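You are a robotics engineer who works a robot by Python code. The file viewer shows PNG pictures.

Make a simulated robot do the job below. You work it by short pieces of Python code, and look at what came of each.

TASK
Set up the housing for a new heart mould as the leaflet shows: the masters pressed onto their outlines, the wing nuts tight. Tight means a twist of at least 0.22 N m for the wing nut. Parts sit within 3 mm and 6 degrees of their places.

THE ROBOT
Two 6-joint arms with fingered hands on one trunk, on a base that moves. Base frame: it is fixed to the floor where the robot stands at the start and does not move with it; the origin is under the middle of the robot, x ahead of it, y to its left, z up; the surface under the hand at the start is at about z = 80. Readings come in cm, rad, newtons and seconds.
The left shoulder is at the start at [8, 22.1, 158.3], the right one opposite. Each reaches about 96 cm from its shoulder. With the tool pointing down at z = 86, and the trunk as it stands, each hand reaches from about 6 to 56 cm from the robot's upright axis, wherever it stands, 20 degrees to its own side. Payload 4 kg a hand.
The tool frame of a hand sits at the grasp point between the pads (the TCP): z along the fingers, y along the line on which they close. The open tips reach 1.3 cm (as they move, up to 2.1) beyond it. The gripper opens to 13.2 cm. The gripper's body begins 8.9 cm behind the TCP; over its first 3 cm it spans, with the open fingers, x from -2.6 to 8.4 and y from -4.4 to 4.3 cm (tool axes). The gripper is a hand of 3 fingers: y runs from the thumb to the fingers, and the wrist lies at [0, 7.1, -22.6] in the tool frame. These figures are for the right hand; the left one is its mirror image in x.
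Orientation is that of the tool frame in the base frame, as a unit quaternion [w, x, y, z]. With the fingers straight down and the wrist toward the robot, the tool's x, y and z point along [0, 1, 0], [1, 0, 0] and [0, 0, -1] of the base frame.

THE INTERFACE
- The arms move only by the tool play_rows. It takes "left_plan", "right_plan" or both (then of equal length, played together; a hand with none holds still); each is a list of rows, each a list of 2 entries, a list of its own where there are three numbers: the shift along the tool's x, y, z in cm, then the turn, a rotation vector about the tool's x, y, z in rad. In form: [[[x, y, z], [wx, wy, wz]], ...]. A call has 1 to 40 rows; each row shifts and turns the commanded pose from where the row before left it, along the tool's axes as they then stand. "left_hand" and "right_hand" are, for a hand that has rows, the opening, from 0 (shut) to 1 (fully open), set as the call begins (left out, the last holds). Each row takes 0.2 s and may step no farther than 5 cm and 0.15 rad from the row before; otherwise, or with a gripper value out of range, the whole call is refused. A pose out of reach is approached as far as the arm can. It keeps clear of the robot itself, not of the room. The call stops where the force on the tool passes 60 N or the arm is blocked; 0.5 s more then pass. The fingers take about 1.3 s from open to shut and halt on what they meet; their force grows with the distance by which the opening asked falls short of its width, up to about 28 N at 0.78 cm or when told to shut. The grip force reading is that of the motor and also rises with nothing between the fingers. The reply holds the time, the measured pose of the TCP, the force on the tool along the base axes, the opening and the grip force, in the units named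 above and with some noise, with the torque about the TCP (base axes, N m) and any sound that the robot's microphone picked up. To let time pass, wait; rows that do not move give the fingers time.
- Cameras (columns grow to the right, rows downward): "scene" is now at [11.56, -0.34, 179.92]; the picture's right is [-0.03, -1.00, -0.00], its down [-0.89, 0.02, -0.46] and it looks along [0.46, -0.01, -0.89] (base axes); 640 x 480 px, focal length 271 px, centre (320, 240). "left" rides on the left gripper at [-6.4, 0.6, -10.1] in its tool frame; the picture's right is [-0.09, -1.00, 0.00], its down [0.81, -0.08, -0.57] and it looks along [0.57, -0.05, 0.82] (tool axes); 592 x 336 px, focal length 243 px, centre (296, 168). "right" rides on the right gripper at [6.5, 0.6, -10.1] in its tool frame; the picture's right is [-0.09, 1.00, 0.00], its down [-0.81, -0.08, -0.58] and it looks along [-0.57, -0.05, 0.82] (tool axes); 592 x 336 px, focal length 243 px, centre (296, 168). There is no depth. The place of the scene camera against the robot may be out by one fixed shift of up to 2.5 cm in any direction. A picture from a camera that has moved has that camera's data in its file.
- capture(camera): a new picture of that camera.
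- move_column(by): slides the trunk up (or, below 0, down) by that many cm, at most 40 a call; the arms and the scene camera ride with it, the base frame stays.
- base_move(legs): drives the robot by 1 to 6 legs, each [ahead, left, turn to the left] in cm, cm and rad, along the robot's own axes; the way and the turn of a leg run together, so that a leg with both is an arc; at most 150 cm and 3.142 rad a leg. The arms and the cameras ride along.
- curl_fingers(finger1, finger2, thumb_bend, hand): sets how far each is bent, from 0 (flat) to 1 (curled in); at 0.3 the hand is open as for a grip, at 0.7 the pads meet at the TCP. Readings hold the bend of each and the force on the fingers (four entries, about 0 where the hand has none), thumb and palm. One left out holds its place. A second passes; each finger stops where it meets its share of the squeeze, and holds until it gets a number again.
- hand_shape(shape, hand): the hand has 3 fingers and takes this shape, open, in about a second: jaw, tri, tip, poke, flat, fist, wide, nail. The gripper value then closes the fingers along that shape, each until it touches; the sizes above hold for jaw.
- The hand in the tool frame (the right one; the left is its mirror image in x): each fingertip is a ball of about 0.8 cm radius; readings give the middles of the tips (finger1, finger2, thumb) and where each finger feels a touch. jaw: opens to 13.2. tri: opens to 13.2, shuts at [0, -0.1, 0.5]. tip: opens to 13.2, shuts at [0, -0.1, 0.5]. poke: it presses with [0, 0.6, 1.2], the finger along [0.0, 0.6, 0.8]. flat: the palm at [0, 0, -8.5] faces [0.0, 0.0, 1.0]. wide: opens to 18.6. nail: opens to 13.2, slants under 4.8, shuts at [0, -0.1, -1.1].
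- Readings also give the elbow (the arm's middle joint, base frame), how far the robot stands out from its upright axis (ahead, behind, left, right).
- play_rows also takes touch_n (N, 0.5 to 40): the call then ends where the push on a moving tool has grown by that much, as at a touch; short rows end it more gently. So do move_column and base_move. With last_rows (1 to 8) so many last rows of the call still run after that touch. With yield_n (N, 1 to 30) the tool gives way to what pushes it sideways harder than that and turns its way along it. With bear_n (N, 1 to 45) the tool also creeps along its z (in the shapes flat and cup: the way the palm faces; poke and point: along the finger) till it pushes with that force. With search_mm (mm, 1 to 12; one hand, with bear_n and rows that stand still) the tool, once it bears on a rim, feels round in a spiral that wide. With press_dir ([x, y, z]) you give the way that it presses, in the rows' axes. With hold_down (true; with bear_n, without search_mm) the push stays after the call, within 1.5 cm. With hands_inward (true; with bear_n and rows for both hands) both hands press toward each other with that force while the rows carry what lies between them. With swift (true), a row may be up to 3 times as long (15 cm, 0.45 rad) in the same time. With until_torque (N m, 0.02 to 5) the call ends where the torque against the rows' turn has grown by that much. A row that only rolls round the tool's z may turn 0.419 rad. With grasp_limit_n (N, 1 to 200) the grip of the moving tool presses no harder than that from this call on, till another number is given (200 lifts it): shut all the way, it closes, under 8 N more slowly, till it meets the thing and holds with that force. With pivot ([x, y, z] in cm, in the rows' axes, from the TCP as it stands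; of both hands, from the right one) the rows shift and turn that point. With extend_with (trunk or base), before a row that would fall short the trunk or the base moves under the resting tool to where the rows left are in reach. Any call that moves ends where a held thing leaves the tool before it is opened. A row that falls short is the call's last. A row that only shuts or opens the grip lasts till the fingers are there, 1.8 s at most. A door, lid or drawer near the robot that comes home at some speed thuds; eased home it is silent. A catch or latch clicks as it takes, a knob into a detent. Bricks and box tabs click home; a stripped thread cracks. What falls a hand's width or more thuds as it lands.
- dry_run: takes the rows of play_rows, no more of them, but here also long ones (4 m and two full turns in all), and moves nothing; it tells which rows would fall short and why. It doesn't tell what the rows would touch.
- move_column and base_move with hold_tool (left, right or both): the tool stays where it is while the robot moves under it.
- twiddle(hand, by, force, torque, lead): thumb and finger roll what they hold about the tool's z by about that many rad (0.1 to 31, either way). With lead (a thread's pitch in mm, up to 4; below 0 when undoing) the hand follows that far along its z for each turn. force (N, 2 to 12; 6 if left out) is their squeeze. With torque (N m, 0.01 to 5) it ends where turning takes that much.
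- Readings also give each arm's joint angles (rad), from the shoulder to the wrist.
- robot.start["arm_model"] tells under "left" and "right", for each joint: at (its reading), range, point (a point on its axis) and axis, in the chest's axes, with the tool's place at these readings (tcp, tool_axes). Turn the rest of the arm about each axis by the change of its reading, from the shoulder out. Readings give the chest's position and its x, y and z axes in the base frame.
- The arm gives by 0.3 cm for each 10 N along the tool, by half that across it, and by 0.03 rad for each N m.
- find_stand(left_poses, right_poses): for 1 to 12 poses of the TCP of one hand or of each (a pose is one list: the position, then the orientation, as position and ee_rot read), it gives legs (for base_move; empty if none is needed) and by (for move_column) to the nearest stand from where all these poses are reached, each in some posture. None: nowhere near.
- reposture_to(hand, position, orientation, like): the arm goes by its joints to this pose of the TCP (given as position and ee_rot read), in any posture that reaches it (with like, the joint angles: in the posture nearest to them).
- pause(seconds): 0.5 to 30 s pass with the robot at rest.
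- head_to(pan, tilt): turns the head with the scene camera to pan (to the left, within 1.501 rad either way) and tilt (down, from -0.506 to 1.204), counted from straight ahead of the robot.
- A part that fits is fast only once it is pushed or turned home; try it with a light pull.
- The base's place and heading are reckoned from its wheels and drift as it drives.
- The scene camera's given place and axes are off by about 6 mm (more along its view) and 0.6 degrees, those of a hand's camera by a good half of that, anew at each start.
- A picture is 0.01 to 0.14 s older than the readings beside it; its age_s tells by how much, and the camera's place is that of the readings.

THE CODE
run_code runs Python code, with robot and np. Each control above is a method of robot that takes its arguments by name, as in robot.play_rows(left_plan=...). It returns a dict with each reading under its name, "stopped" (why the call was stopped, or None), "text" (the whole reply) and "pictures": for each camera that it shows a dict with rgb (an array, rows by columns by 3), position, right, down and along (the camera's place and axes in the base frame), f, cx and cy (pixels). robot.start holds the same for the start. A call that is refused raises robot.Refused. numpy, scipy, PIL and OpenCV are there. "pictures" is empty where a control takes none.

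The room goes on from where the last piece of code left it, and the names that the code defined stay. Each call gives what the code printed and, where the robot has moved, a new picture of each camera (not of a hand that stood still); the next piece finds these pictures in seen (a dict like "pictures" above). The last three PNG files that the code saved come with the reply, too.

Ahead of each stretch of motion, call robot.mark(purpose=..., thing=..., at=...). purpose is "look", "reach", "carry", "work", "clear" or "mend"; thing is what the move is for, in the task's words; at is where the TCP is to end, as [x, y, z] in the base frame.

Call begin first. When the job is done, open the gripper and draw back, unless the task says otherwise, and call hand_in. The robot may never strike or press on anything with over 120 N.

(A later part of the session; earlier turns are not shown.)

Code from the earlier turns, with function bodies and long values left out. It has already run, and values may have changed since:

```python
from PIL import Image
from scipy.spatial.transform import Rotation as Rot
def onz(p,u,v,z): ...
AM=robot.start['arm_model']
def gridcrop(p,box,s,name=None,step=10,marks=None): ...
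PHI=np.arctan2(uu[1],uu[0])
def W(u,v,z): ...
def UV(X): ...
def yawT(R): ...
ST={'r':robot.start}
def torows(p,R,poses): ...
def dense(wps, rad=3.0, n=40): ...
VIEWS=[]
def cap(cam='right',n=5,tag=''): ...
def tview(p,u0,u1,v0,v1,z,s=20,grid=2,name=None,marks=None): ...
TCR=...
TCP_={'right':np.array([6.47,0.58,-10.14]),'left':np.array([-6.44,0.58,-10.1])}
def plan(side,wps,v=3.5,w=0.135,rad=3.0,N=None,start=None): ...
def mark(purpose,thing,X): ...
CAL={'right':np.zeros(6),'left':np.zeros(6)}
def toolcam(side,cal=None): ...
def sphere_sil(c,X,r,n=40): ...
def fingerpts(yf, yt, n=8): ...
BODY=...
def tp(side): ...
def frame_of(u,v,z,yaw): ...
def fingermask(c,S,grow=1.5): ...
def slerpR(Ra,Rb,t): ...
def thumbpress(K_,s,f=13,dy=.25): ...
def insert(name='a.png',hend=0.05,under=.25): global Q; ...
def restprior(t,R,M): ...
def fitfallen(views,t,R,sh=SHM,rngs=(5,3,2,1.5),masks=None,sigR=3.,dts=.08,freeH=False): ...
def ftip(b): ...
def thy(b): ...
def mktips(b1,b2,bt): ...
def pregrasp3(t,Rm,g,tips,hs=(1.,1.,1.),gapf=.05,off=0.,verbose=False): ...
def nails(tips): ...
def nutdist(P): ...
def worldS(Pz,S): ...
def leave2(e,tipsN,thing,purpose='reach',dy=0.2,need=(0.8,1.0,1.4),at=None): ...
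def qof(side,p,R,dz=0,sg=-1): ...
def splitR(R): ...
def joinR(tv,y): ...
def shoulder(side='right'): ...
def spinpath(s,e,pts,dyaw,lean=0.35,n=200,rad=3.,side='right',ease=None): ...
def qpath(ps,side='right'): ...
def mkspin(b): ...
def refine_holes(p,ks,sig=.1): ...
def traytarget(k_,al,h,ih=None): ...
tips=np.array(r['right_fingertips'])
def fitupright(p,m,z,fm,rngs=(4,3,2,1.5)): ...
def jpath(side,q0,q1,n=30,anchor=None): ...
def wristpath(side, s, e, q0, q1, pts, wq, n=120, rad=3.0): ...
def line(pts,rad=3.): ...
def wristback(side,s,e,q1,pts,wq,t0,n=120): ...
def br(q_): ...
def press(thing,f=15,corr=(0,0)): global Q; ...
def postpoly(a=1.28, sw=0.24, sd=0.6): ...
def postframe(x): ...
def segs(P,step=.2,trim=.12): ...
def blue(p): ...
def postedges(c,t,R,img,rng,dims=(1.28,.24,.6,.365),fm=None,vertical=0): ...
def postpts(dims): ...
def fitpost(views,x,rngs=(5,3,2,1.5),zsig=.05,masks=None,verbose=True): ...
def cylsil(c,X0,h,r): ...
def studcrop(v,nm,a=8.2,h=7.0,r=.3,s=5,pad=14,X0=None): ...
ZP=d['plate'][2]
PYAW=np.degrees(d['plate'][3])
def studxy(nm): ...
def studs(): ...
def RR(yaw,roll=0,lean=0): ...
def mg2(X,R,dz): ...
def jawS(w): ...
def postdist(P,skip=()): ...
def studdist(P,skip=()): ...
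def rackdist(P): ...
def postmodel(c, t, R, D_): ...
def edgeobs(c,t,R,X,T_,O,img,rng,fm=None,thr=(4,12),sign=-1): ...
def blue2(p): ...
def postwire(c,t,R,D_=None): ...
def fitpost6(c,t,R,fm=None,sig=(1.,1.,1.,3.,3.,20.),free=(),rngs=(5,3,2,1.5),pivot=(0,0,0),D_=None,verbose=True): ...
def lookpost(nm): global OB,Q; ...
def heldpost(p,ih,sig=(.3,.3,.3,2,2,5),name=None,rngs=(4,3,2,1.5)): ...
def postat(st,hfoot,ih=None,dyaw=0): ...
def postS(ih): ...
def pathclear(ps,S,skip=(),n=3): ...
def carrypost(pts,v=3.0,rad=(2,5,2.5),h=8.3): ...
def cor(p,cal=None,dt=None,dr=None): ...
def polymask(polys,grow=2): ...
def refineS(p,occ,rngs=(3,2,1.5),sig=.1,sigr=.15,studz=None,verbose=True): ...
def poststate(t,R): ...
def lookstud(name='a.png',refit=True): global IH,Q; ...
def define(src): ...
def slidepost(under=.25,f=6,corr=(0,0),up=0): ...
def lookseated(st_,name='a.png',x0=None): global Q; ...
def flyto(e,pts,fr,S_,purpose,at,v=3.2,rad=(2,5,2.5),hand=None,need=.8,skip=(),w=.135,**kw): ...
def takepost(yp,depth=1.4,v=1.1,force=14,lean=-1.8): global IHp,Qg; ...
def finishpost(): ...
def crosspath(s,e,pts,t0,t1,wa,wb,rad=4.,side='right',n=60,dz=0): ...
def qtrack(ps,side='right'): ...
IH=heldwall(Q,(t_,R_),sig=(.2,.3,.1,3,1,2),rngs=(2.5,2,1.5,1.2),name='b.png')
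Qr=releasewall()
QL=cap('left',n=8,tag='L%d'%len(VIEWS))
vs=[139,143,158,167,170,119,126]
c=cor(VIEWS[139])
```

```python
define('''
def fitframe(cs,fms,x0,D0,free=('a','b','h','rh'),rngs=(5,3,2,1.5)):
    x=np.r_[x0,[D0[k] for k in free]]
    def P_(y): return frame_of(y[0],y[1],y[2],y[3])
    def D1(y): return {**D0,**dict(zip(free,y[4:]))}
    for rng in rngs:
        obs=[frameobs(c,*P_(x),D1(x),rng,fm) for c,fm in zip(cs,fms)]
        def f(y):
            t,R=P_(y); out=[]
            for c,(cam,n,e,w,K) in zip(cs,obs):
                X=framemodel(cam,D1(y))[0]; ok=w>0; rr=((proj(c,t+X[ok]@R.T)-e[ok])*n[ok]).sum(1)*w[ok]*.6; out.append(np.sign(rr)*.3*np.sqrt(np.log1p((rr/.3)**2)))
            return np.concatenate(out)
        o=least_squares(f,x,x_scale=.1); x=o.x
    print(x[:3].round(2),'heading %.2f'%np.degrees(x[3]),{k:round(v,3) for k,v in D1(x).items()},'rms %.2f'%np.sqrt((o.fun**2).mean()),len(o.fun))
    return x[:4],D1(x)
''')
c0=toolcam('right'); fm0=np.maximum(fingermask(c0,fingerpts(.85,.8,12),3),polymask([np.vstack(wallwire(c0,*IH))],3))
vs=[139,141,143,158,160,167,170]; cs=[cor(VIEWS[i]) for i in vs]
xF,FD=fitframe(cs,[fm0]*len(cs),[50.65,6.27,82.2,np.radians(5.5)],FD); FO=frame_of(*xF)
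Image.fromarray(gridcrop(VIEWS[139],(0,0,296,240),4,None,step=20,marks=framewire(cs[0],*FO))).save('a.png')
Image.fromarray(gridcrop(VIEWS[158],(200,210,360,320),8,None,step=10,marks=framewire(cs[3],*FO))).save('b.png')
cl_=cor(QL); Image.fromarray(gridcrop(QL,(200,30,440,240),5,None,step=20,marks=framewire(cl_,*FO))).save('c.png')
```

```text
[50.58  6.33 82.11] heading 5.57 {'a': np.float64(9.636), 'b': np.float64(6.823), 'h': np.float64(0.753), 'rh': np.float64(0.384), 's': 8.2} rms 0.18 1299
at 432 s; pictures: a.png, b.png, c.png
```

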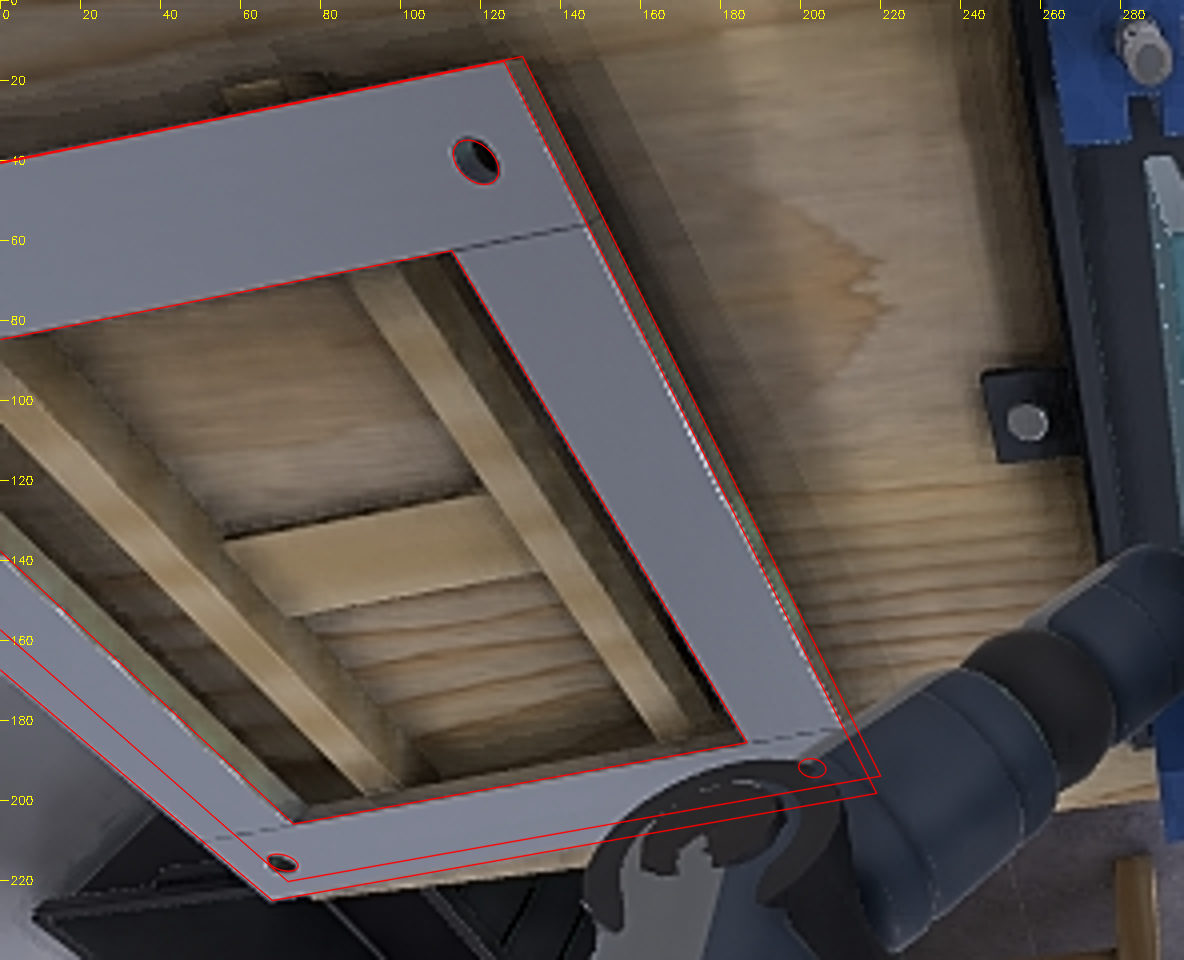

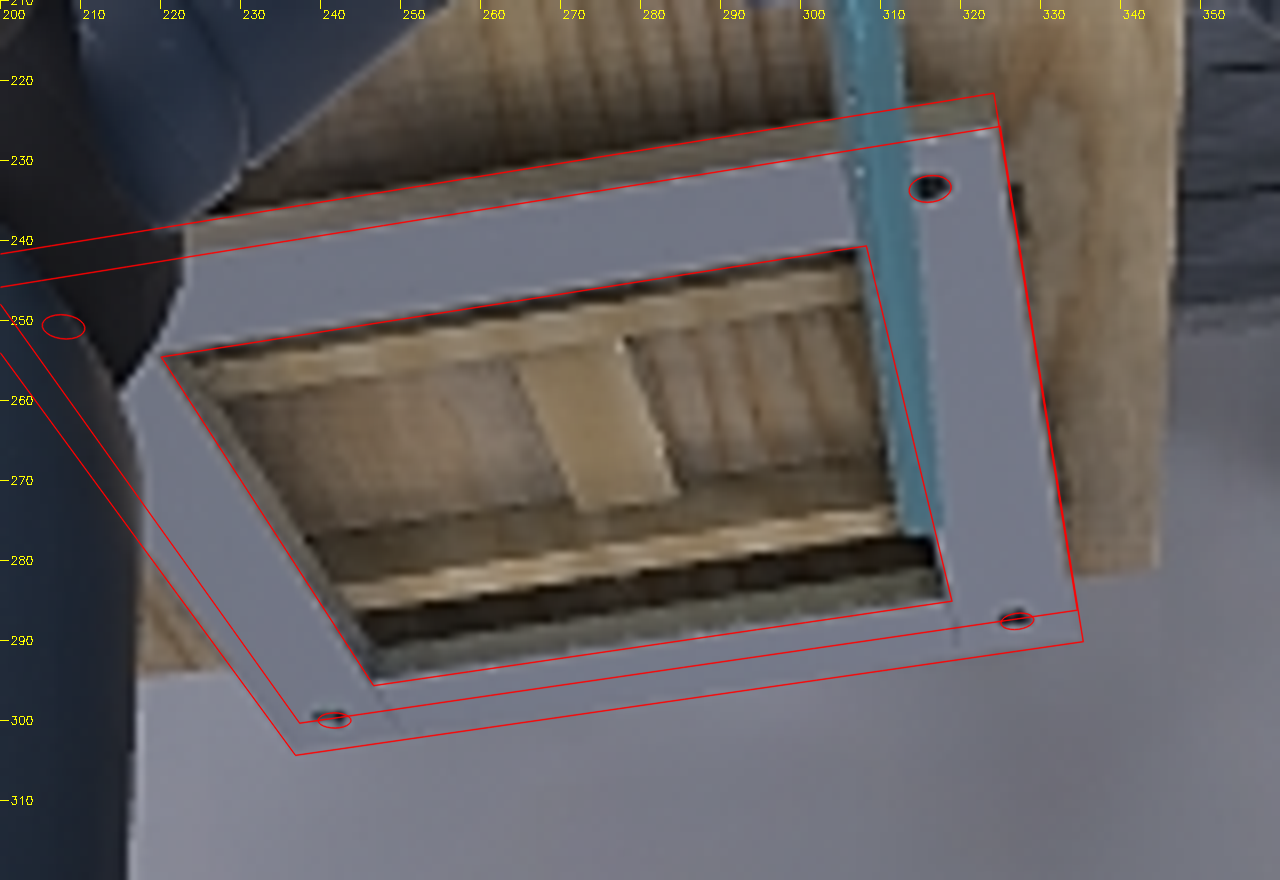

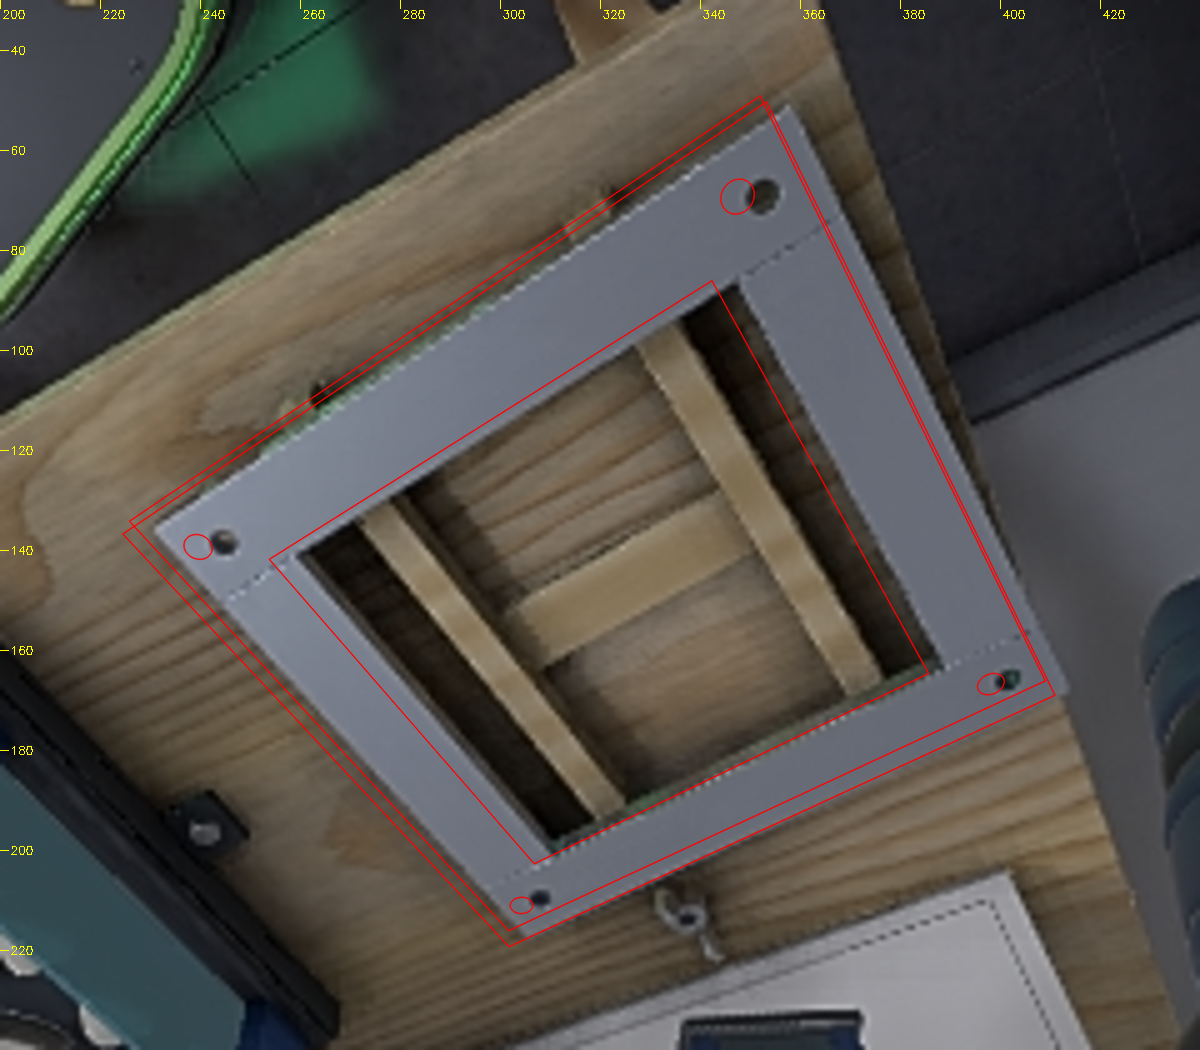

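```python
print(BODY.round(1).tolist())
FT=frame_of(52.92,-22.135,ZP+5+.8,np.radians(PYAW))
def grips(F,xo=0):
    t,R=F; h=np.degrees(np.arctan2(R[1,0],R[0,0])-PHI)
    return (t+R@[xo,-8.2,0.02],RR(270+h,0,-1.8)),(t+R@[xo,8.2,0.02],RR(90+h,0,-1.8))
for nm_,F in [('pick',FO),('pickup',(FO[0]+[0,0,8.5],FO[1])),('over',(FT[0]+[0,0,3],FT[1])),('place',FT)]:
    gr,gl=grips(F)
    for dz in (0,-4,-8):
        print(nm_,dz,'R',[ (np.round(q,2).tolist(),round(float(m),2)) for q,m in [qof('right',*gr,dz=dz,sg=-1)]],'L',[ (np.round(q,2).tolist(),round(float(m),2)) for q,m in [qof('left',*gl,dz=dz,sg=sg) for sg in (1,-1)]])
```

```text
[[-1.4, -3.0, -10.3, 1.4], [-1.4, -3.0, -12.4, 1.4], [-1.4, 0.0, -10.3, 1.4], [-1.4, 0.0, -12.4, 1.4], [-1.4, 3.0, -10.3, 1.4], [-1.4, 3.0, -12.4, 1.4], [1.4, -3.0, -10.3, 1.4], [1.4, -3.0, -12.4, 1.4], [1.4, 0.0, -10.3, 1.4], [1.4, 0.0, -12.4, 1.4], [1.4, 3.0, -10.3, 1.4], [1.4, 3.0, -12.4, 1.4], [0.0, -0.2, -13.8, 3.3], [0.0, 1.3, -15.6, 3.3], [0.0, 2.7, -17.3, 3.3], [0.0, 4.2, -19.1, 3.3], [0.0, 5.6, -20.8, 3.3], [0.0, 7.1, -22.6, 3.3], [-2.9, 1.3, -15.6, 1.1], [6.7, 0.6, -11.0, 1.9], [4.5, 0.6, -13.0, 1.0]]
pick 0 R [([-0.78, 0.43, 0.0, 0.64, 0.66, -0.61, 2.08], 0.61)] L [([0.43, 0.25, 0.0, 0.92, -2.61, 1.6, -2.29], 0.25), ([0.43, 0.25, 0.0, 0.92, 0.53, -1.6, 0.85], 0.41)]
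pick -4 R [([-0.78, 0.34, 0.0, 0.93, 0.53, -0.76, 2.25], 0.75)] L [([0.43, 0.19, 0.0, 1.13, -2.61, 1.73, -2.21], 0.25), ([0.43, 0.19, 0.0, 1.13, 0.53, -1.73, 0.93], 0.28)]
pick -8 R [([-0.78, 0.29, 0.0, 1.12, 0.47, -0.89, 2.34], 0.66)] L [([0.43, 0.16, 0.0, 1.3, -2.59, 1.84, -2.14], 0.16), ([0.43, 0.16, 0.0, 1.3, 0.55, -1.84, 1.0], 0.16)]
pickup 0 R [([-0.78, 0.29, 0.0, 1.14, 0.46, -0.91, 2.35], 0.65)] L [([0.43, 0.15, 0.0, 1.32, -2.59, 1.86, -2.13], 0.15), ([0.43, 0.15, 0.0, 1.32, 0.55, -1.86, 1.01], 0.15)]
pickup -4 R [([-0.78, 0.26, 0.0, 1.29, 0.42, -1.02, 2.42], 0.58)] L [([0.42, 0.14, 0.0, 1.46, -2.57, 1.96, -2.06], 0.05), ([0.42, 0.14, 0.0, 1.46, 0.57, -1.96, 1.08], 0.05)]
pickup -8 R [([-0.78, 0.25, 0.0, 1.42, 0.4, -1.13, 2.47], 0.53)] L [([0.42, 0.14, 0.0, 1.58, -2.54, 2.06, -1.99], -0.05), ([0.42, 0.14, 0.0, 1.58, 0.61, -2.06, 1.15], -0.05)]
over 0 R [([-0.21, -0.27, 0.0, 1.76, 0.63, -1.22, 1.91], 0.79)] L [([-0.29, -0.04, 0.0, 1.55, -2.47, 1.51, -1.59], 0.39), ([-0.29, -0.04, 0.0, 1.55, 0.67, -1.51, 1.55], 0.5)]
over -4 R [([-0.21, -0.28, 0.0, 1.89, 0.61, -1.31, 1.98], 0.68)] L [([-0.29, -0.05, 0.0, 1.68, -2.47, 1.6, -1.52], 0.39), ([-0.29, -0.05, 0.0, 1.68, 0.67, -1.6, 1.62], 0.41)]
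over -8 R [([-0.21, -0.29, 0.0, 2.01, 0.59, -1.41, 2.05], 0.56)] L [([-0.29, -0.05, 0.0, 1.79, -2.47, 1.69, -1.45], 0.32), ([-0.29, -0.05, 0.0, 1.79, 0.67, -1.69, 1.69], 0.32)]
place 0 R [([-0.21, -0.25, 0.0, 1.66, 0.65, -1.15, 1.86], 0.86)] L [([-0.29, -0.02, 0.0, 1.44, -2.47, 1.44, -1.65], 0.39), ([-0.29, -0.02, 0.0, 1.44, 0.67, -1.44, 1.49], 0.57)]
place -4 R [([-0.21, -0.28, 0.0, 1.79, 0.62, -1.24, 1.93], 0.77)] L [([-0.29, -0.05, 0.0, 1.58, -2.47, 1.53, -1.57], 0.39), ([-0.29, -0.05, 0.0, 1.58, 0.67, -1.53, 1.57], 0.48)]
place -8 R [([-0.21, -0.29, 0.0, 1.92, 0.6, -1.34, 2.0], 0.65)] L [([-0.29, -0.06, 0.0, 1.71, -2.47, 1.62, -1.5], 0.38), ([-0.29, -0.06, 0.0, 1.71, 0.67, -1.62, 1.64], 0.38)]
at 432 s; pictures: none, as the robot has not moved
```

```python
def grips(F,xo=0):
    t,R=F; h=np.degrees(np.arctan2(R[1,0],R[0,0])-PHI)
    return (t+R@[xo,-8.2,0.02],RR(270+h,0,-1.8)),(t+R@[xo,8.2,0.02],RR(270+h,0,-1.8))
for nm_,F in [('pick',FO),('pickup',(FO[0]+[0,0,8.5],FO[1])),('over',(FT[0]+[0,0,3],FT[1])),('place',FT)]:
    gr,gl=grips(F); print(nm_,'L',[ (np.round(q,2).tolist(),round(float(m),2)) for q,m in [qof('left',*gl,dz=0,sg=-1)]])
print(AM['left']['range'],AM['right']['range'])
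# rails in the frame's axes
def inF(c,px,z): return (FO[1].T@(onz(c,*px,z)-FO[0])).round(2)
zr=FO[0][2]-FD['h']
for px in [(87,68),(98,66),(162.5,185),(173,184),(0,105),(0,90),(91,198),(100,197)]: print(px,inF(cs[0],px,zr))
for px in [(57,135),(74,154),(121,123),(135,142)]: print('cross',px,inF(cs[0],px,80.4))
Image.fromarray(tview(cs[0],38,64,-6,18,zr,s=40)).save('a.png')
```

```text
pick L [([0.14, 0.07, 0.0, 1.17, -0.71, -1.11, -1.62], 0.9)]
pickup L [([0.14, -0.01, 0.0, 1.52, -0.65, -1.32, -1.8], 0.69)]
over L [([-0.63, 0.02, 0.0, 1.47, -0.63, -1.73, -1.24], 0.27)]
place L [([-0.63, 0.04, 0.0, 1.36, -0.62, -1.66, -1.19], 0.35)]
[[-1.8675, 1.8675], [-1.15192, 2.16421], [0.0, 0.0], [0.03491, 2.56563], [-2.86234, 2.86234], [-2.00713, 2.00713], [-3.00197, 3.00197]] [[-1.8675, 1.8675], [-1.15192, 2.16421], [0.0, 0.0], [0.03491, 2.56563], [-2.86234, 2.86234], [-2.00713, 2.00713], [-3.00197, 3.00197]]
(87, 68) [ 6.69 -4.09 -0.75]
(98, 66) [ 6.68 -5.04 -0.75]
(162.5, 185) [-6.67 -3.74 -0.75]
(173, 184) [-6.8  -4.96 -0.75]
(0, 105) [ 5.18  5.03 -0.75]
(0, 90) [ 6.34  3.92 -0.75]
(91, 198) [-6.69  5.04 -0.75]
(100, 197) [-6.78  3.99 -0.75]
cross (57, 135) [ 1.2   3.63 -1.71]
cross (74, 154) [-1.19  3.63 -1.71]
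cross (121, 123) [ 1.19 -3.12 -1.71]
cross (135, 142) [-1.12 -3.22 -1.71]
at 432 s; pictures: a.png
```

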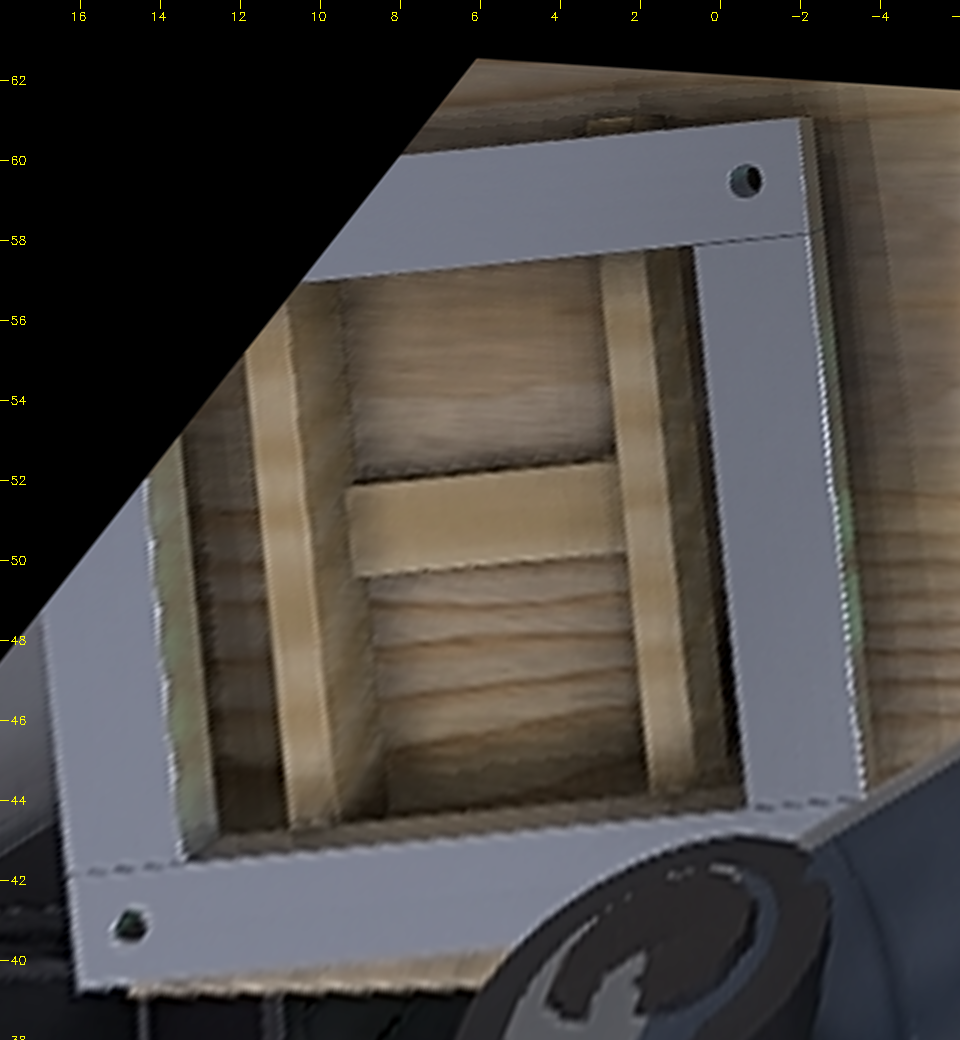

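```python
print(CAL); print(ST['r']['left_fingertips'],ST['r']['left_width'])
FD.update(a=9.62,b=6.81,h=.8,rh=.38)
define('''
def fingerptsS(side,yf,yt,n=8):
    S=fingerpts(yf,yt,n)
    if side=='left': S=S*[-1,1,1,1]
    return S
def fitframe6(c,t,R,fm=None,sig=(1,1,1,3,3,3),rngs=(6,4,2.5,1.5),pivot=(0,0,0),verbose=True):
    x=np.zeros(6); pv=np.array(pivot,float); sg=np.r_[sig[:3],np.radians(sig[3:])]
    def P_(y): R1=R@Rot.from_rotvec(y[3:6]).as_matrix(); return t+R@(y[:3]+pv)-R1@pv,R1
    for rng in rngs:
        cam,n,e,w,K=frameobs(c,*P_(x),FD,rng,fm); X=framemodel(cam,FD)[0]; ok=w>0; X,n,e,w=X[ok],n[ok],e[ok],w[ok]; sc=.3 if rng<3 else 1.
        def f(y):
            t2,R2=P_(y); rr=((proj(c,t2+X@R2.T)-e)*n).sum(1)*w*.6; return np.r_[np.sign(rr)*sc*np.sqrt(np.log1p((rr/sc)**2)),y/sg*.3]
        o=least_squares(f,x,diff_step=1e-4,x_scale=.1); x=o.x
    if verbose: print('frame fit: shift',x[:3].round(2),'rot',np.degrees(x[3:]).round(2),'rms %.2f n %d'%(np.sqrt((o.fun[:-6]**2).sum()/((w*.6)**2).sum()),len(w)))
    return P_(x)
''')
cl_=cor(QL); tl=np.array(ST['r']['left_fingertips']); c0l=toolcam('left'); fml=fingermask(c0l,fingerptsS('left',tl[:2,1],-tl[2,1],12),6)
o=fitframe6(cl_,FO[0]+W(-.05,.45,0),FO[1],fm=fml,rngs=(5,4,3,2,1.5)); print(UV(o[0]))
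# camera pose that would put the frame where the right camera saw it
Rc=FO[1]@o[1].T; pc=FO[0]+Rc@(cl_['position']-o[0]); Ac=Rc@np.c_[cl_['right'],cl_['down'],cl_['along']]
calL=np.r_[cl_['R'].T@(pc-cl_['t'])-TCP_['left'],Rot.from_matrix(cl_['R'].T@Ac@TCR['left'].T).as_rotvec()]; print(calL[:3].round(2),np.degrees(calL[3:]).round(2))
c1=toolcam('left',calL)
Image.fromarray(gridcrop(QL,(110,70,500,240),4.5,None,step=20,marks=[sphere_sil(c1,x,.8,24) for x in tl]+framewire(cl_,*o))).save('a.png')
for px in [(492,68),(487,0),(395,114)]: print([UV(onz(cl_,*px,z)).round(0) for z in (0,10)])
```

```text
{'right': array([-0.19805376, -0.39219816,  0.32791602,  0.00452729,  0.00324064,
       -0.00396925]), 'left': array([0., 0., 0., 0., 0., 0.])}
[[-1.18, 7.35, 0.46], [1.2, 7.31, 0.56], [0.04, -7.4, 0.4]] 13.22
frame fit: shift [ 0.43  0.04 -0.37] rot [ 0.31  0.05 -0.  ] rms 0.24 n 323
[50.96035422  6.85960559 81.74457072]
[-0.14  0.55 -0.32] [-0.21  0.23 -0.  ]
[array([95., 75.,  0.]), array([89., 69., 10.])]
[array([67., 75.,  0.]), array([64., 69., 10.])]
[array([96., 32.,  0.]), array([90., 30., 10.])]
at 432 s; pictures: a.png
```

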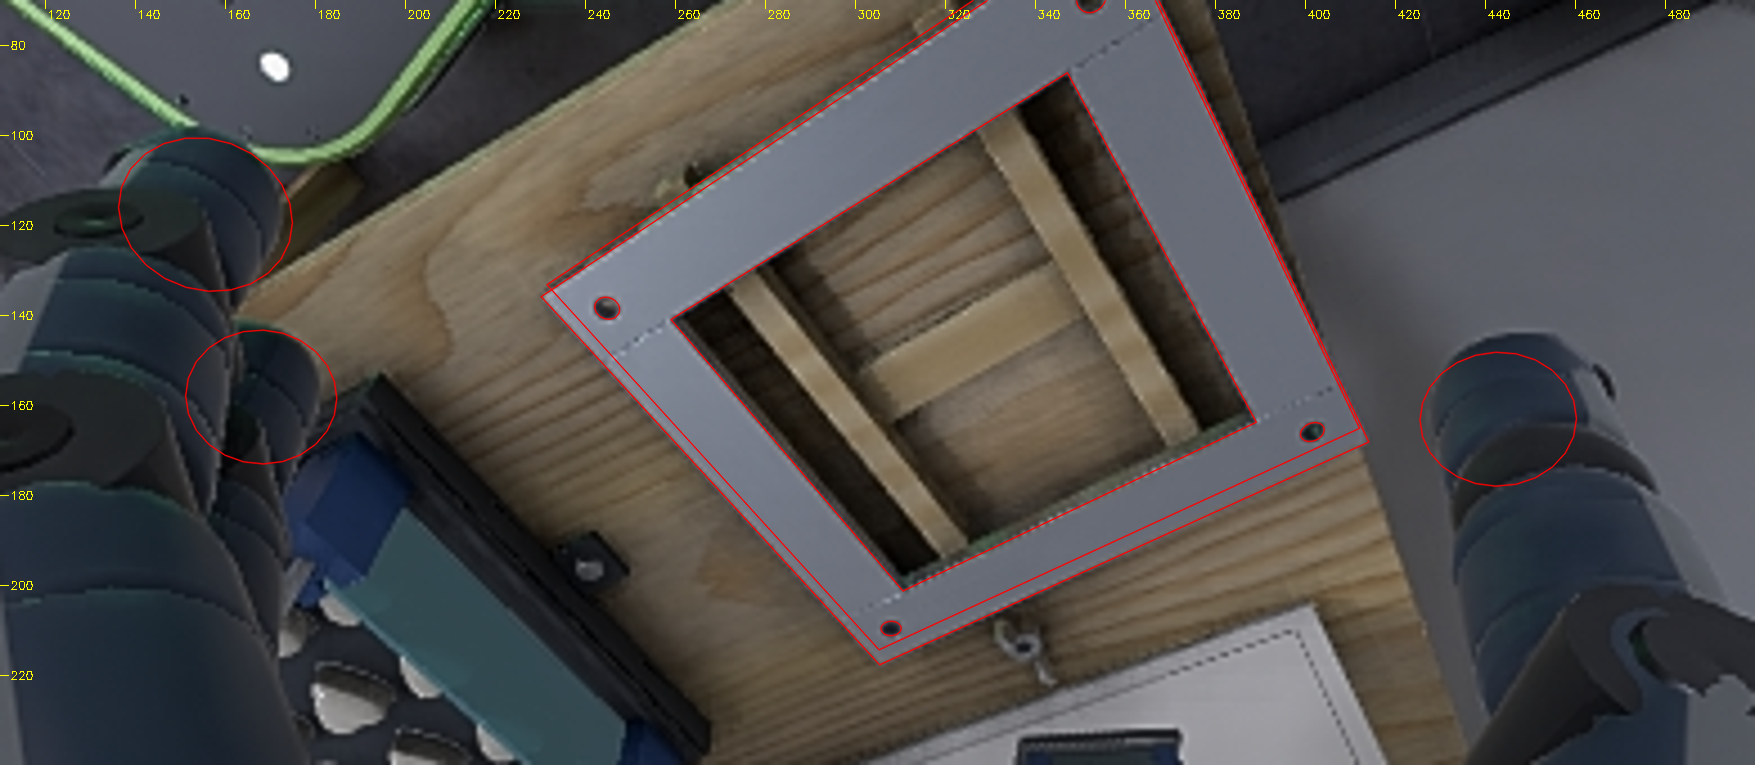

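```python
define('''
def ballobs(p,side,cal,tips,rng):
    c=toolcam(side,cal); S=fingerptsS(side,tips[:2,1],-tips[2,1],12); out=[]
    for i,x in enumerate(tips):
        rest=S[np.linalg.norm(S[:,:3]-x,axis=1)>.55]; rest=rest[np.linalg.norm(rest[:,None,:3]-tips[None],axis=2).min(1)>.55]
        oth=np.c_[np.delete(tips,i,0),[.8,.8]]; m=fingermask(c,np.vstack([rest,oth]),0)
        uv=sphere_sil(c,x,.8,48); n=uv-uv.mean(0); n/=np.linalg.norm(n,axis=1)[:,None]
        ok=samp(m,uv+n*.5)<.1; inward=proj(c,x*[1,.5,1])-proj(c,x); inward/=np.linalg.norm(inward); ok&=n@inward>-.05
        tt_,gs=coledge(p['rgb'],uv,n,rng,None,off=rng+1); out.append((i,np.where(ok)[0],n[ok],(uv+n*tt_[:,None])[ok],np.clip((gs[ok]-4)/12,0,1)))
    return out
def fitballs(views,side,cal0,sig=.3,rngs=(5,3,2,1.5),r_=.79):
    cal=cal0.copy()
    for rng in rngs:
        obs=[ballobs(p,side,cal,tips,rng) for p,tips in views]
        def f(y):
            c=toolcam(side,np.r_[y,cal0[3:]]); o=[]
            for (p,tips),ob in zip(views,obs):
                for i,k,n,e,w in ob: o.append(((sphere_sil(c,tips[i],r_,48)[k]-e)*n).sum(1)*w*.4)
            return np.r_[np.concatenate(o),(y-cal0[:3])/sig*.3]
        o=least_squares(f,cal[:3],loss='soft_l1',f_scale=.3); cal[:3]=o.x
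    print('camera place',cal[:3].round(2),'rms %.2f n %d'%(np.sqrt((o.fun**2).mean())/.4,len(o.fun))); return cal
''')
BV=[(QL,tl)]
calL2=fitballs(BV,'left',calL); c1=toolcam('left',calL2)
Image.fromarray(gridcrop(QL,(110,70,500,240),4.5,None,step=20,marks=[sphere_sil(c1,x,.8,24) for x in tl])).save('a.png')
print('check on the right camera:'); tr=np.array(ST['r']['right_fingertips']); fitballs([(VIEWS[136],np.array([[1.2, 2.93, 0.46], [-1.16, 3.02, 0.51], [-0.03, -3.09, 0.34]])),(VIEWS[164],np.array([[1.2, 1.2, 0.49], [-1.2, 1.2, 0.48], [0.03, -1.33, 0.42]]))],'right',CAL['right']);
```

```text
camera place [ 0.07  0.5  -0.16] rms 0.78 n 51
check on the right camera:
camera place [-0.24 -0.4   0.35] rms 0.74 n 138
at 432 s; pictures: a.png
```

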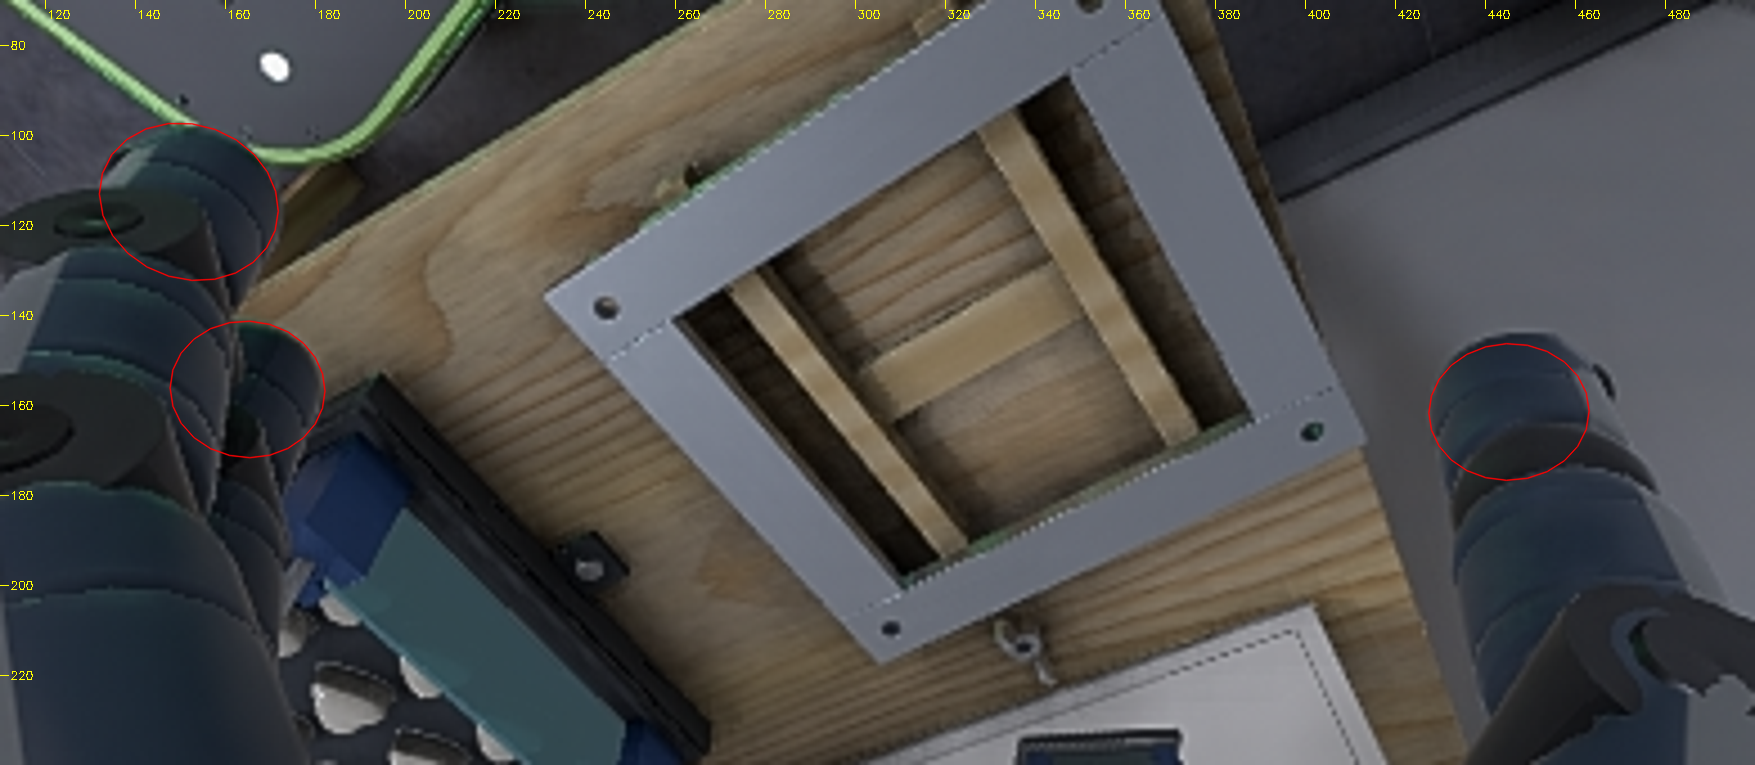

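```python
CAL['left']=calL2
define('''
def resamp(ps,s,n):
    P=[s]+list(ps); out=[]
    for t in np.linspace(0,len(P)-1,n+1)[1:]:
        i=min(int(t),len(P)-2); a=t-i; out.append((P[i][0]*(1-a)+P[i+1][0]*a,slerpR(P[i][1],P[i+1][1],a)))
    return out
def handgap(pr,pl,Sr,Sl):
    A=worldS(pr,Sr); B=worldS(pl,Sl); return (np.linalg.norm(A[:,None,:3]-B[None,:,:3],axis=2)-A[:,None,3]-B[None,:,3]).min()
''')
thing='frame'; sR=tp('right'); sL=tp('left'); gr,gl=grips(FO); hR=(gr[0]+[0,0,2.8],gr[1]); hL=(gl[0]+[0,0,2.8],gl[1])
head=dense([sR,(sR[0]+[0,0,2.2],sR[1])],[1.])
dn,qs=crosspath(head[-1],hR,[W(59.5,-23,93.5),W(53,-6,92.5)],.36,.62,(2.0,.42,1.35),(1.15,-.35,1.85),rad=4.)
psR=sampleq(list(head[:-1])+dn,v=2.8); q=qtrack(psR); SR=jawS(3.3)
for p_,q_ in zip(psR,q): print(UV(p_[0]).round(1),'yaw %.0f tilt %.0f'%(yawT(p_[1]),np.degrees(np.arccos(-p_[1][2,2]))),'low %.1f'%((worldS(p_,SR)[:,2]-SR[:,3]).min()),q_.round(2))
print(pathclear([sR]+psR,SR),[round(wallsdist(worldS(p_,SR)),1) for p_ in psR])
_,psL,_=plan('left',[(hL[0]+W(-.6,-.3,5),slerpR(sL[1],hL[1],.85)),hL],rad=[4],start=sL,N=len(psR))
print(len(psL),[round(float(handgap(a,b,SR,jawS(3.3)*[-1,1,1,1])),1) for a,b in zip(psR,psL)],qtrack(psL,'left')[:,7].min())
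print(robot.dry_run(right_plan=torows(*sR,psR),left_plan=torows(*sL,psL))['text'][:600])
```

```text
[ 61.2 -24.9  87.8] yaw -180 tilt 4 low 86.5 [-0.45 -0.02  0.    1.45  2.67  0.99  0.92  0.19]
[ 60.8 -24.4  89.8] yaw -176 tilt 2 low 88.4 [-0.48 -0.08  0.    1.56  2.65  0.95  0.89  0.21]
[ 60.2 -23.7  91.4] yaw -171 tilt 7 low 89.8 [-0.51 -0.15  0.    1.65  2.62  0.87  0.88  0.25]
[ 59.5 -22.6  92.7] yaw -166 tilt 12 low 90.8 [-0.56 -0.2   0.    1.71  2.56  0.77  0.9   0.31]
[ 58.7 -20.9  93.2] yaw -161 tilt 18 low 91.1 [-0.61 -0.24  0.    1.71  2.46  0.66  0.97  0.41]
[ 58.  -19.2  93.3] yaw -157 tilt 23 low 91.0 [-0.66 -0.26  0.    1.69  2.3   0.54  1.1   0.56]
[ 57.5 -17.7  93.2] yaw -152 tilt 28 low 90.7 [-0.7  -0.27  0.    1.66  2.1   0.45  1.26  0.76]
[ 57.  -16.4  93.1] yaw -147 tilt 32 low 90.5 [-0.71 -0.27  0.    1.62  1.93  0.36  1.39  0.88]
[ 56.5 -15.   93. ] yaw -139 tilt 34 low 90.4 [-0.7  -0.27  0.    1.6   1.77  0.22  1.48  0.88]
[ 55.9 -13.6  92.9] yaw -131 tilt 35 low 90.3 [-0.67 -0.26  0.    1.57  1.61  0.07  1.58  0.89]
[ 55.4 -12.3  92.9] yaw -123 tilt 35 low 90.2 [-0.64 -0.24  0.    1.55  1.46 -0.07  1.67  0.92]
[ 54.9 -10.8  92.8] yaw -114 tilt 34 low 90.2 [-0.62 -0.2   0.    1.54  1.3  -0.21  1.76  0.95]
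[54.3 -9.5 92.7] yaw -107 tilt 31 low 90.2 [-0.61 -0.16  0.    1.52  1.15 -0.35  1.85  0.99]
[53.9 -8.3 92.5] yaw -104 tilt 27 low 90.1 [-0.64 -0.12  0.    1.51  0.96 -0.4   2.03  0.98]
[53.2 -6.6 91.8] yaw -100 tilt 22 low 89.6 [-0.67 -0.05  0.    1.46  0.77 -0.48  2.19  0.81]
[52.6 -5.  90.4] yaw -96 tilt 16 low 88.4 [-0.71  0.04  0.    1.37  0.66 -0.58  2.26  0.74]
[52.1 -3.8 88.5] yaw -92 tilt 10 low 86.7 [-0.73  0.14  0.    1.23  0.6  -0.65  2.27  0.73]
[51.7 -2.7 86.5] yaw -88 tilt 3 low 85.1 [-0.76  0.25  0.    1.05  0.57 -0.7   2.25  0.75]
[51.5 -2.1 85.4] yaw -85 tilt 1 low 84.1 [-0.77  0.33  0.    0.91  0.56 -0.72  2.22  0.78]
[51.4 -1.8 84.9] yaw -84 tilt 2 low 83.7 [-0.78  0.36  0.    0.86  0.56 -0.72  2.21  0.79]
[ 3.7  2.2  6.  16. ] [np.float64(1.6), np.float64(2.5), np.float64(4.0), np.float64(5.2), np.float64(5.7), np.float64(5.9), np.float64(5.3), np.float64(4.6), np.float64(4.0), np.float64(3.7), np.float64(3.6), np.float64(3.6), np.float64(4.0), np.float64(4.5), np.float64(4.9), np.float64(5.2), np.float64(5.5), np.float64(6.1), np.float64(6.6), np.float64(6.8)]
20 [30.5, 29.0, 27.9, 27.2, 26.7, 25.7, 24.8, 24.2, 22.7, 20.7, 18.9, 17.0, 15.2, 13.8, 11.6, 9.2, 7.2, 5.5, 4.6, 4.3] 0.3715616372588779
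every row is in reach
left fingertips at the last pose, as now bent (base frame): [[46.1, 19.2, 84.8], [48.3, 20.0, 84.9], [42.1, 33.6, 84.5]]
right fingertips at the last pose, as now bent (base frame): [[51.9, 10.3, 84.4], [49.6, 9.5, 84.4], [49.8, 12.4, 84.4]]
at 432 s; pictures: scene
```

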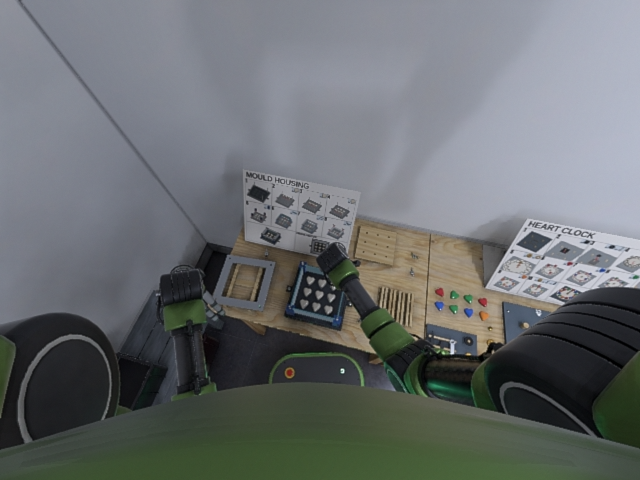

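```python
define('''
def both(psR,psL,sR,sL,**kw):
    r=upd(robot.play_rows(right_plan=torows(*sR,psR),left_plan=torows(*sL,psL),**kw)); brief(r,'right'); fing(r); brief(r,'left'); fing(r,'left'); return r
def capboth():
    global QR,QL
    QR=cap('right',n=8,tag='F%d'%len(VIEWS)); QL=cap('left',n=8,tag='F%d'%len(VIEWS))
def tips(side): return np.array(ST['r'][side+'_fingertips'])
def ownmask(side,g=3): t_=tips(side); return fingermask(toolcam(side),np.vstack([fingerptsS(side,t_[:2,1],-t_[2,1],12)]),g)
def othermask(side,g=4):
    o='left' if side=='right' else 'right'; t_=tips(o); S=np.vstack([fingerptsS(o,t_[:2,1],-t_[2,1],12),BODY*([-1,1,1,1] if o=='left' else 1)]); a=pose(o); b=pose(side)
    S=np.c_[(a[0]+S[:,:3]@a[1].T-b[0])@b[1],S[:,3]+.2]; return fingermask(toolcam(side),S,g)
''')
mark('reach',thing,gr[0])
r=both(psR,psL,sR,sL,right_hand=.246,left_hand=.246); print(np.round(r['right_joint angles'],2),np.round(r['left_joint angles'],2))
capboth()
Image.fromarray(np.vstack([QR['rgb'],QL['rgb']])).resize((1184,1344),Image.BICUBIC).save('a.png')
```

```text
t437.5 right uvz [51.49 -1.95 84.95] yaw 275.5 tilt [-0.06 -1.51] F [-0.5 -0.3 -0.7] w 3.32 gf 0.0 stop: None
   tips [[1.16, 2.36, 0.54], [-1.21, 2.36, 0.62], [-0.01, -2.62, 0.38]] ff [0.1, 0.0, 0.0, 0.0, 0.0, 0.1] T [0.01, -0.02, -0.01]
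t437.5 left uvz [49.91 14.42 85.05] yaw 275.4 tilt [ 0.16 -2.28] F [-0.3  0.2 -0.7] w 3.13 gf 0.1 stop: None
   tips [[-1.09, 2.4, 0.54], [1.15, 2.48, 0.56], [-0.04, -2.57, 0.34]] ff [0.1, 0.1, 0.1, 0.0, 0.1, 0.1] T [0.0, 0.02, 0.03]
[-0.78  0.34  0.    0.89  0.56 -0.73  2.22] [ 0.15  0.02  0.    1.33 -0.68 -1.18 -1.7 ]
at 437 s; pictures: scene, right, left, a.png
```

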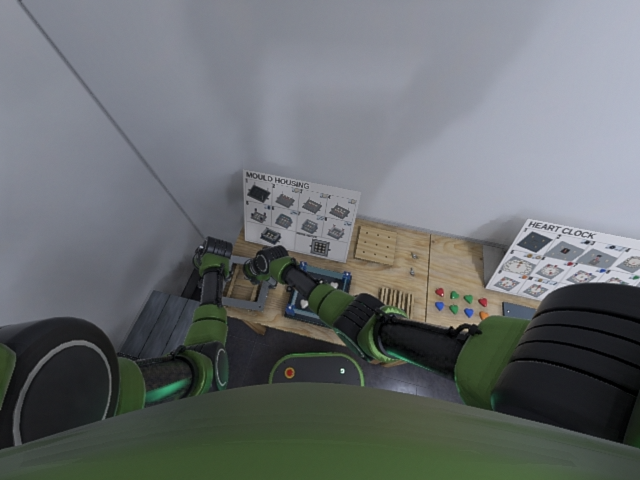

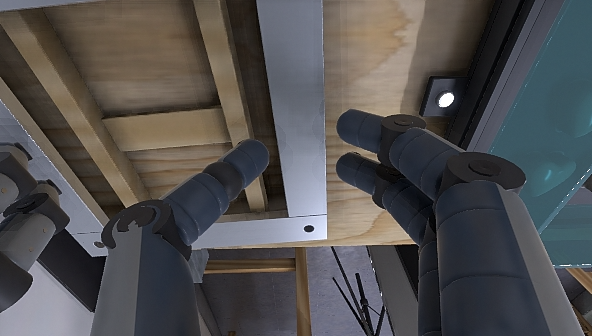

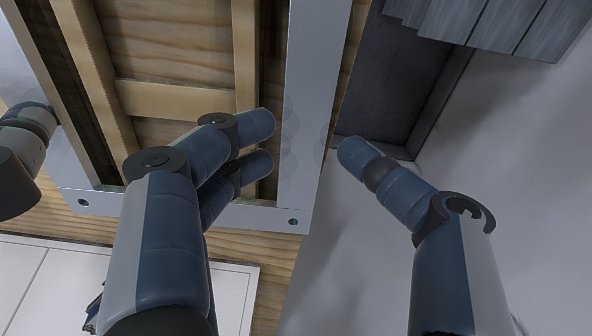

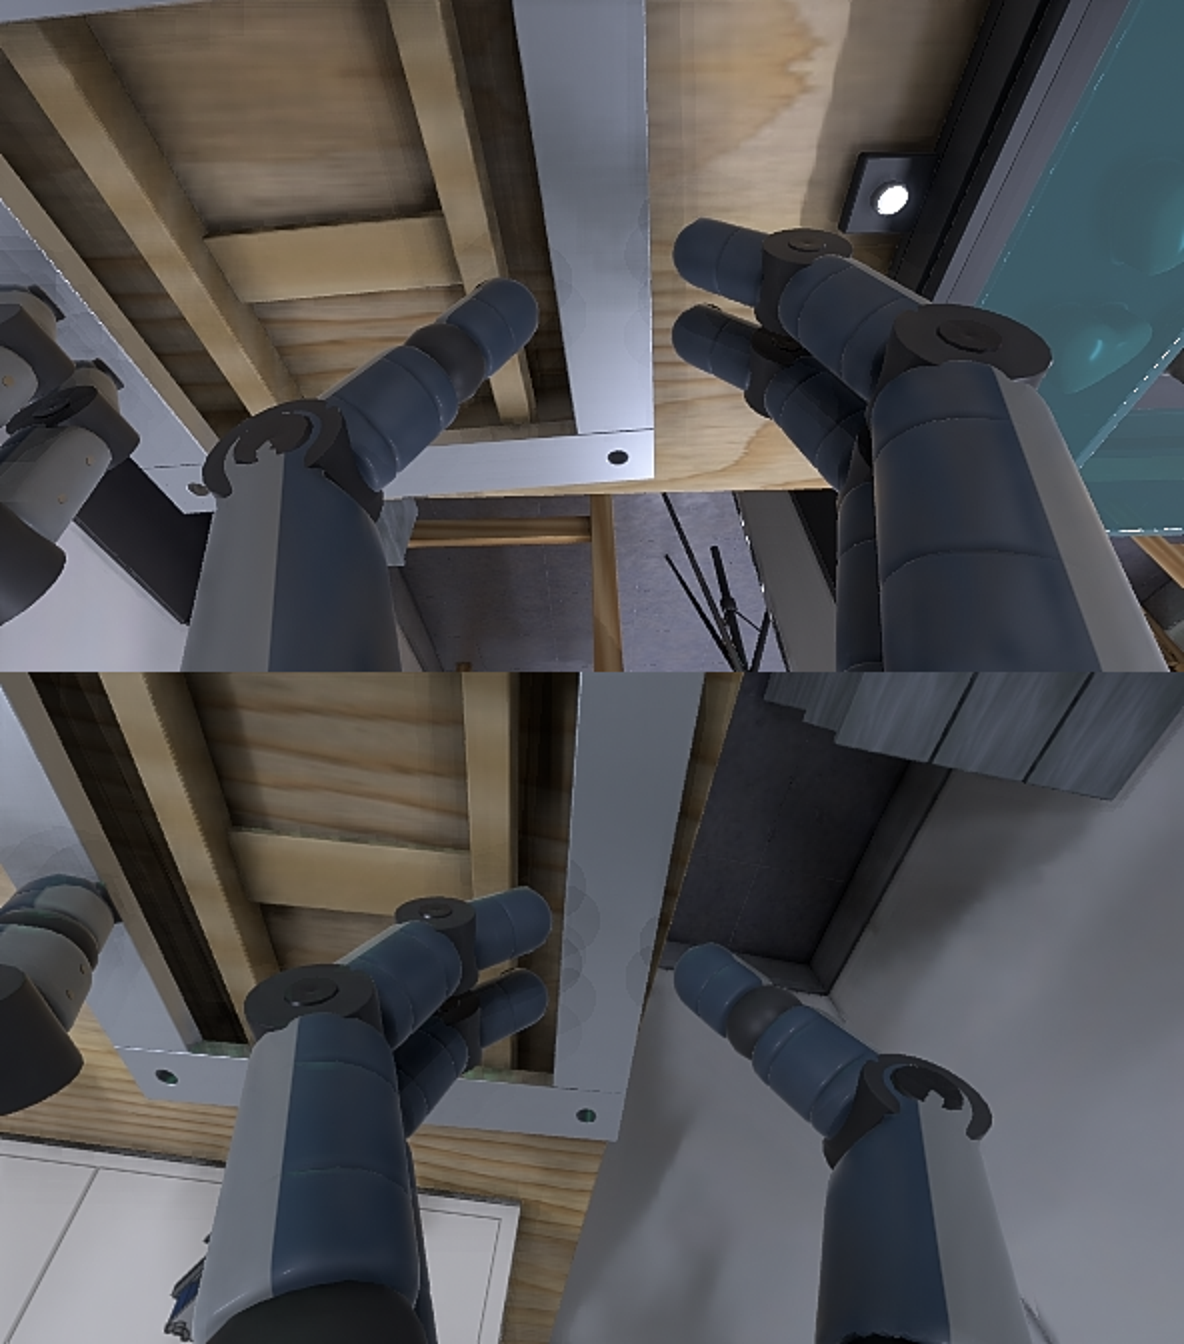

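```python
BV.append((QL,tips('left'))); CAL['left']=fitballs(BV,'left',CAL['left'])
define('''
def intool(p,side):
    c=dict(toolcam(side)); c['rgb']=p['rgb']; return c
def fitboth(guess=None,rngs=(6,4,2.5,1.5),name='a.png',sig=(1,1,1,3,3,3)):
    ims=[]
    for side,p in (('right',QR),('left',QL)):
        c=intool(p,side); fm=np.maximum(ownmask(side),othermask(side)); g=FH[side] if guess is None else inhand(dict(t=cor(p)['t'],R=cor(p)['R']),guess)
        FH[side]=fitframe6(c,*g,fm=fm,rngs=rngs,sig=sig); t,R=FH[side]; q=(tips(side)-t)@R; print('  ',side,'tips in the frame',q.round(2).tolist(),'tcp',(-t@R).round(2),'turn',np.degrees(Rot.from_matrix(R.T@np.diag([1,-1,-1.])).as_rotvec()).round(2))
        ims.append(gridcrop(p,(0,0,592,336),2.5,None,step=50,marks=framewire(c,t,R)))
    Image.fromarray(np.vstack(ims)).save(name)
''')
FH={}; fitboth(FO)
for side,p in (('right',QR),('left',QL)):
    c=cor(p); t=c['t']+c['R']@FH[side][0]; R=c['R']@FH[side][1]; print(side,UV(t).round(2),np.degrees(np.arctan2(R[1,0],R[0,0])-PHI).round(2),np.degrees(UV(R[:,2])[:2]).round(2))
```

```text
camera place [ 0.08  0.51 -0.16] rms 0.86 n 116
frame fit: shift [ 0.18 -0.02  0.18] rot [ 0.1  -0.13 -0.11] rms 0.29 n 130
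   right tips in the frame [[1.09, -10.68, 2.18], [-1.28, -10.68, 2.12], [-0.08, -5.7, 2.21]] tcp [-0.06 -8.3   2.66] turn [-1.6   0.33  0.03]
frame fit: shift [ 0.19 -0.16 -0.01] rot [-0.26  0.28 -0.23] rms 0.21 n 128
   left tips in the frame [[-1.21, 5.85, 2.52], [1.03, 5.77, 2.52], [-0.16, 10.83, 2.55]] tcp [-0.12  8.27  2.98] turn [-2.03 -0.22  0.02]
right [50.77  6.33 82.3 ] 5.46 [-0.12 -0.11]
left [50.79  6.18 82.11] 5.34 [0.25 0.28]
at 437 s; pictures: a.png
```

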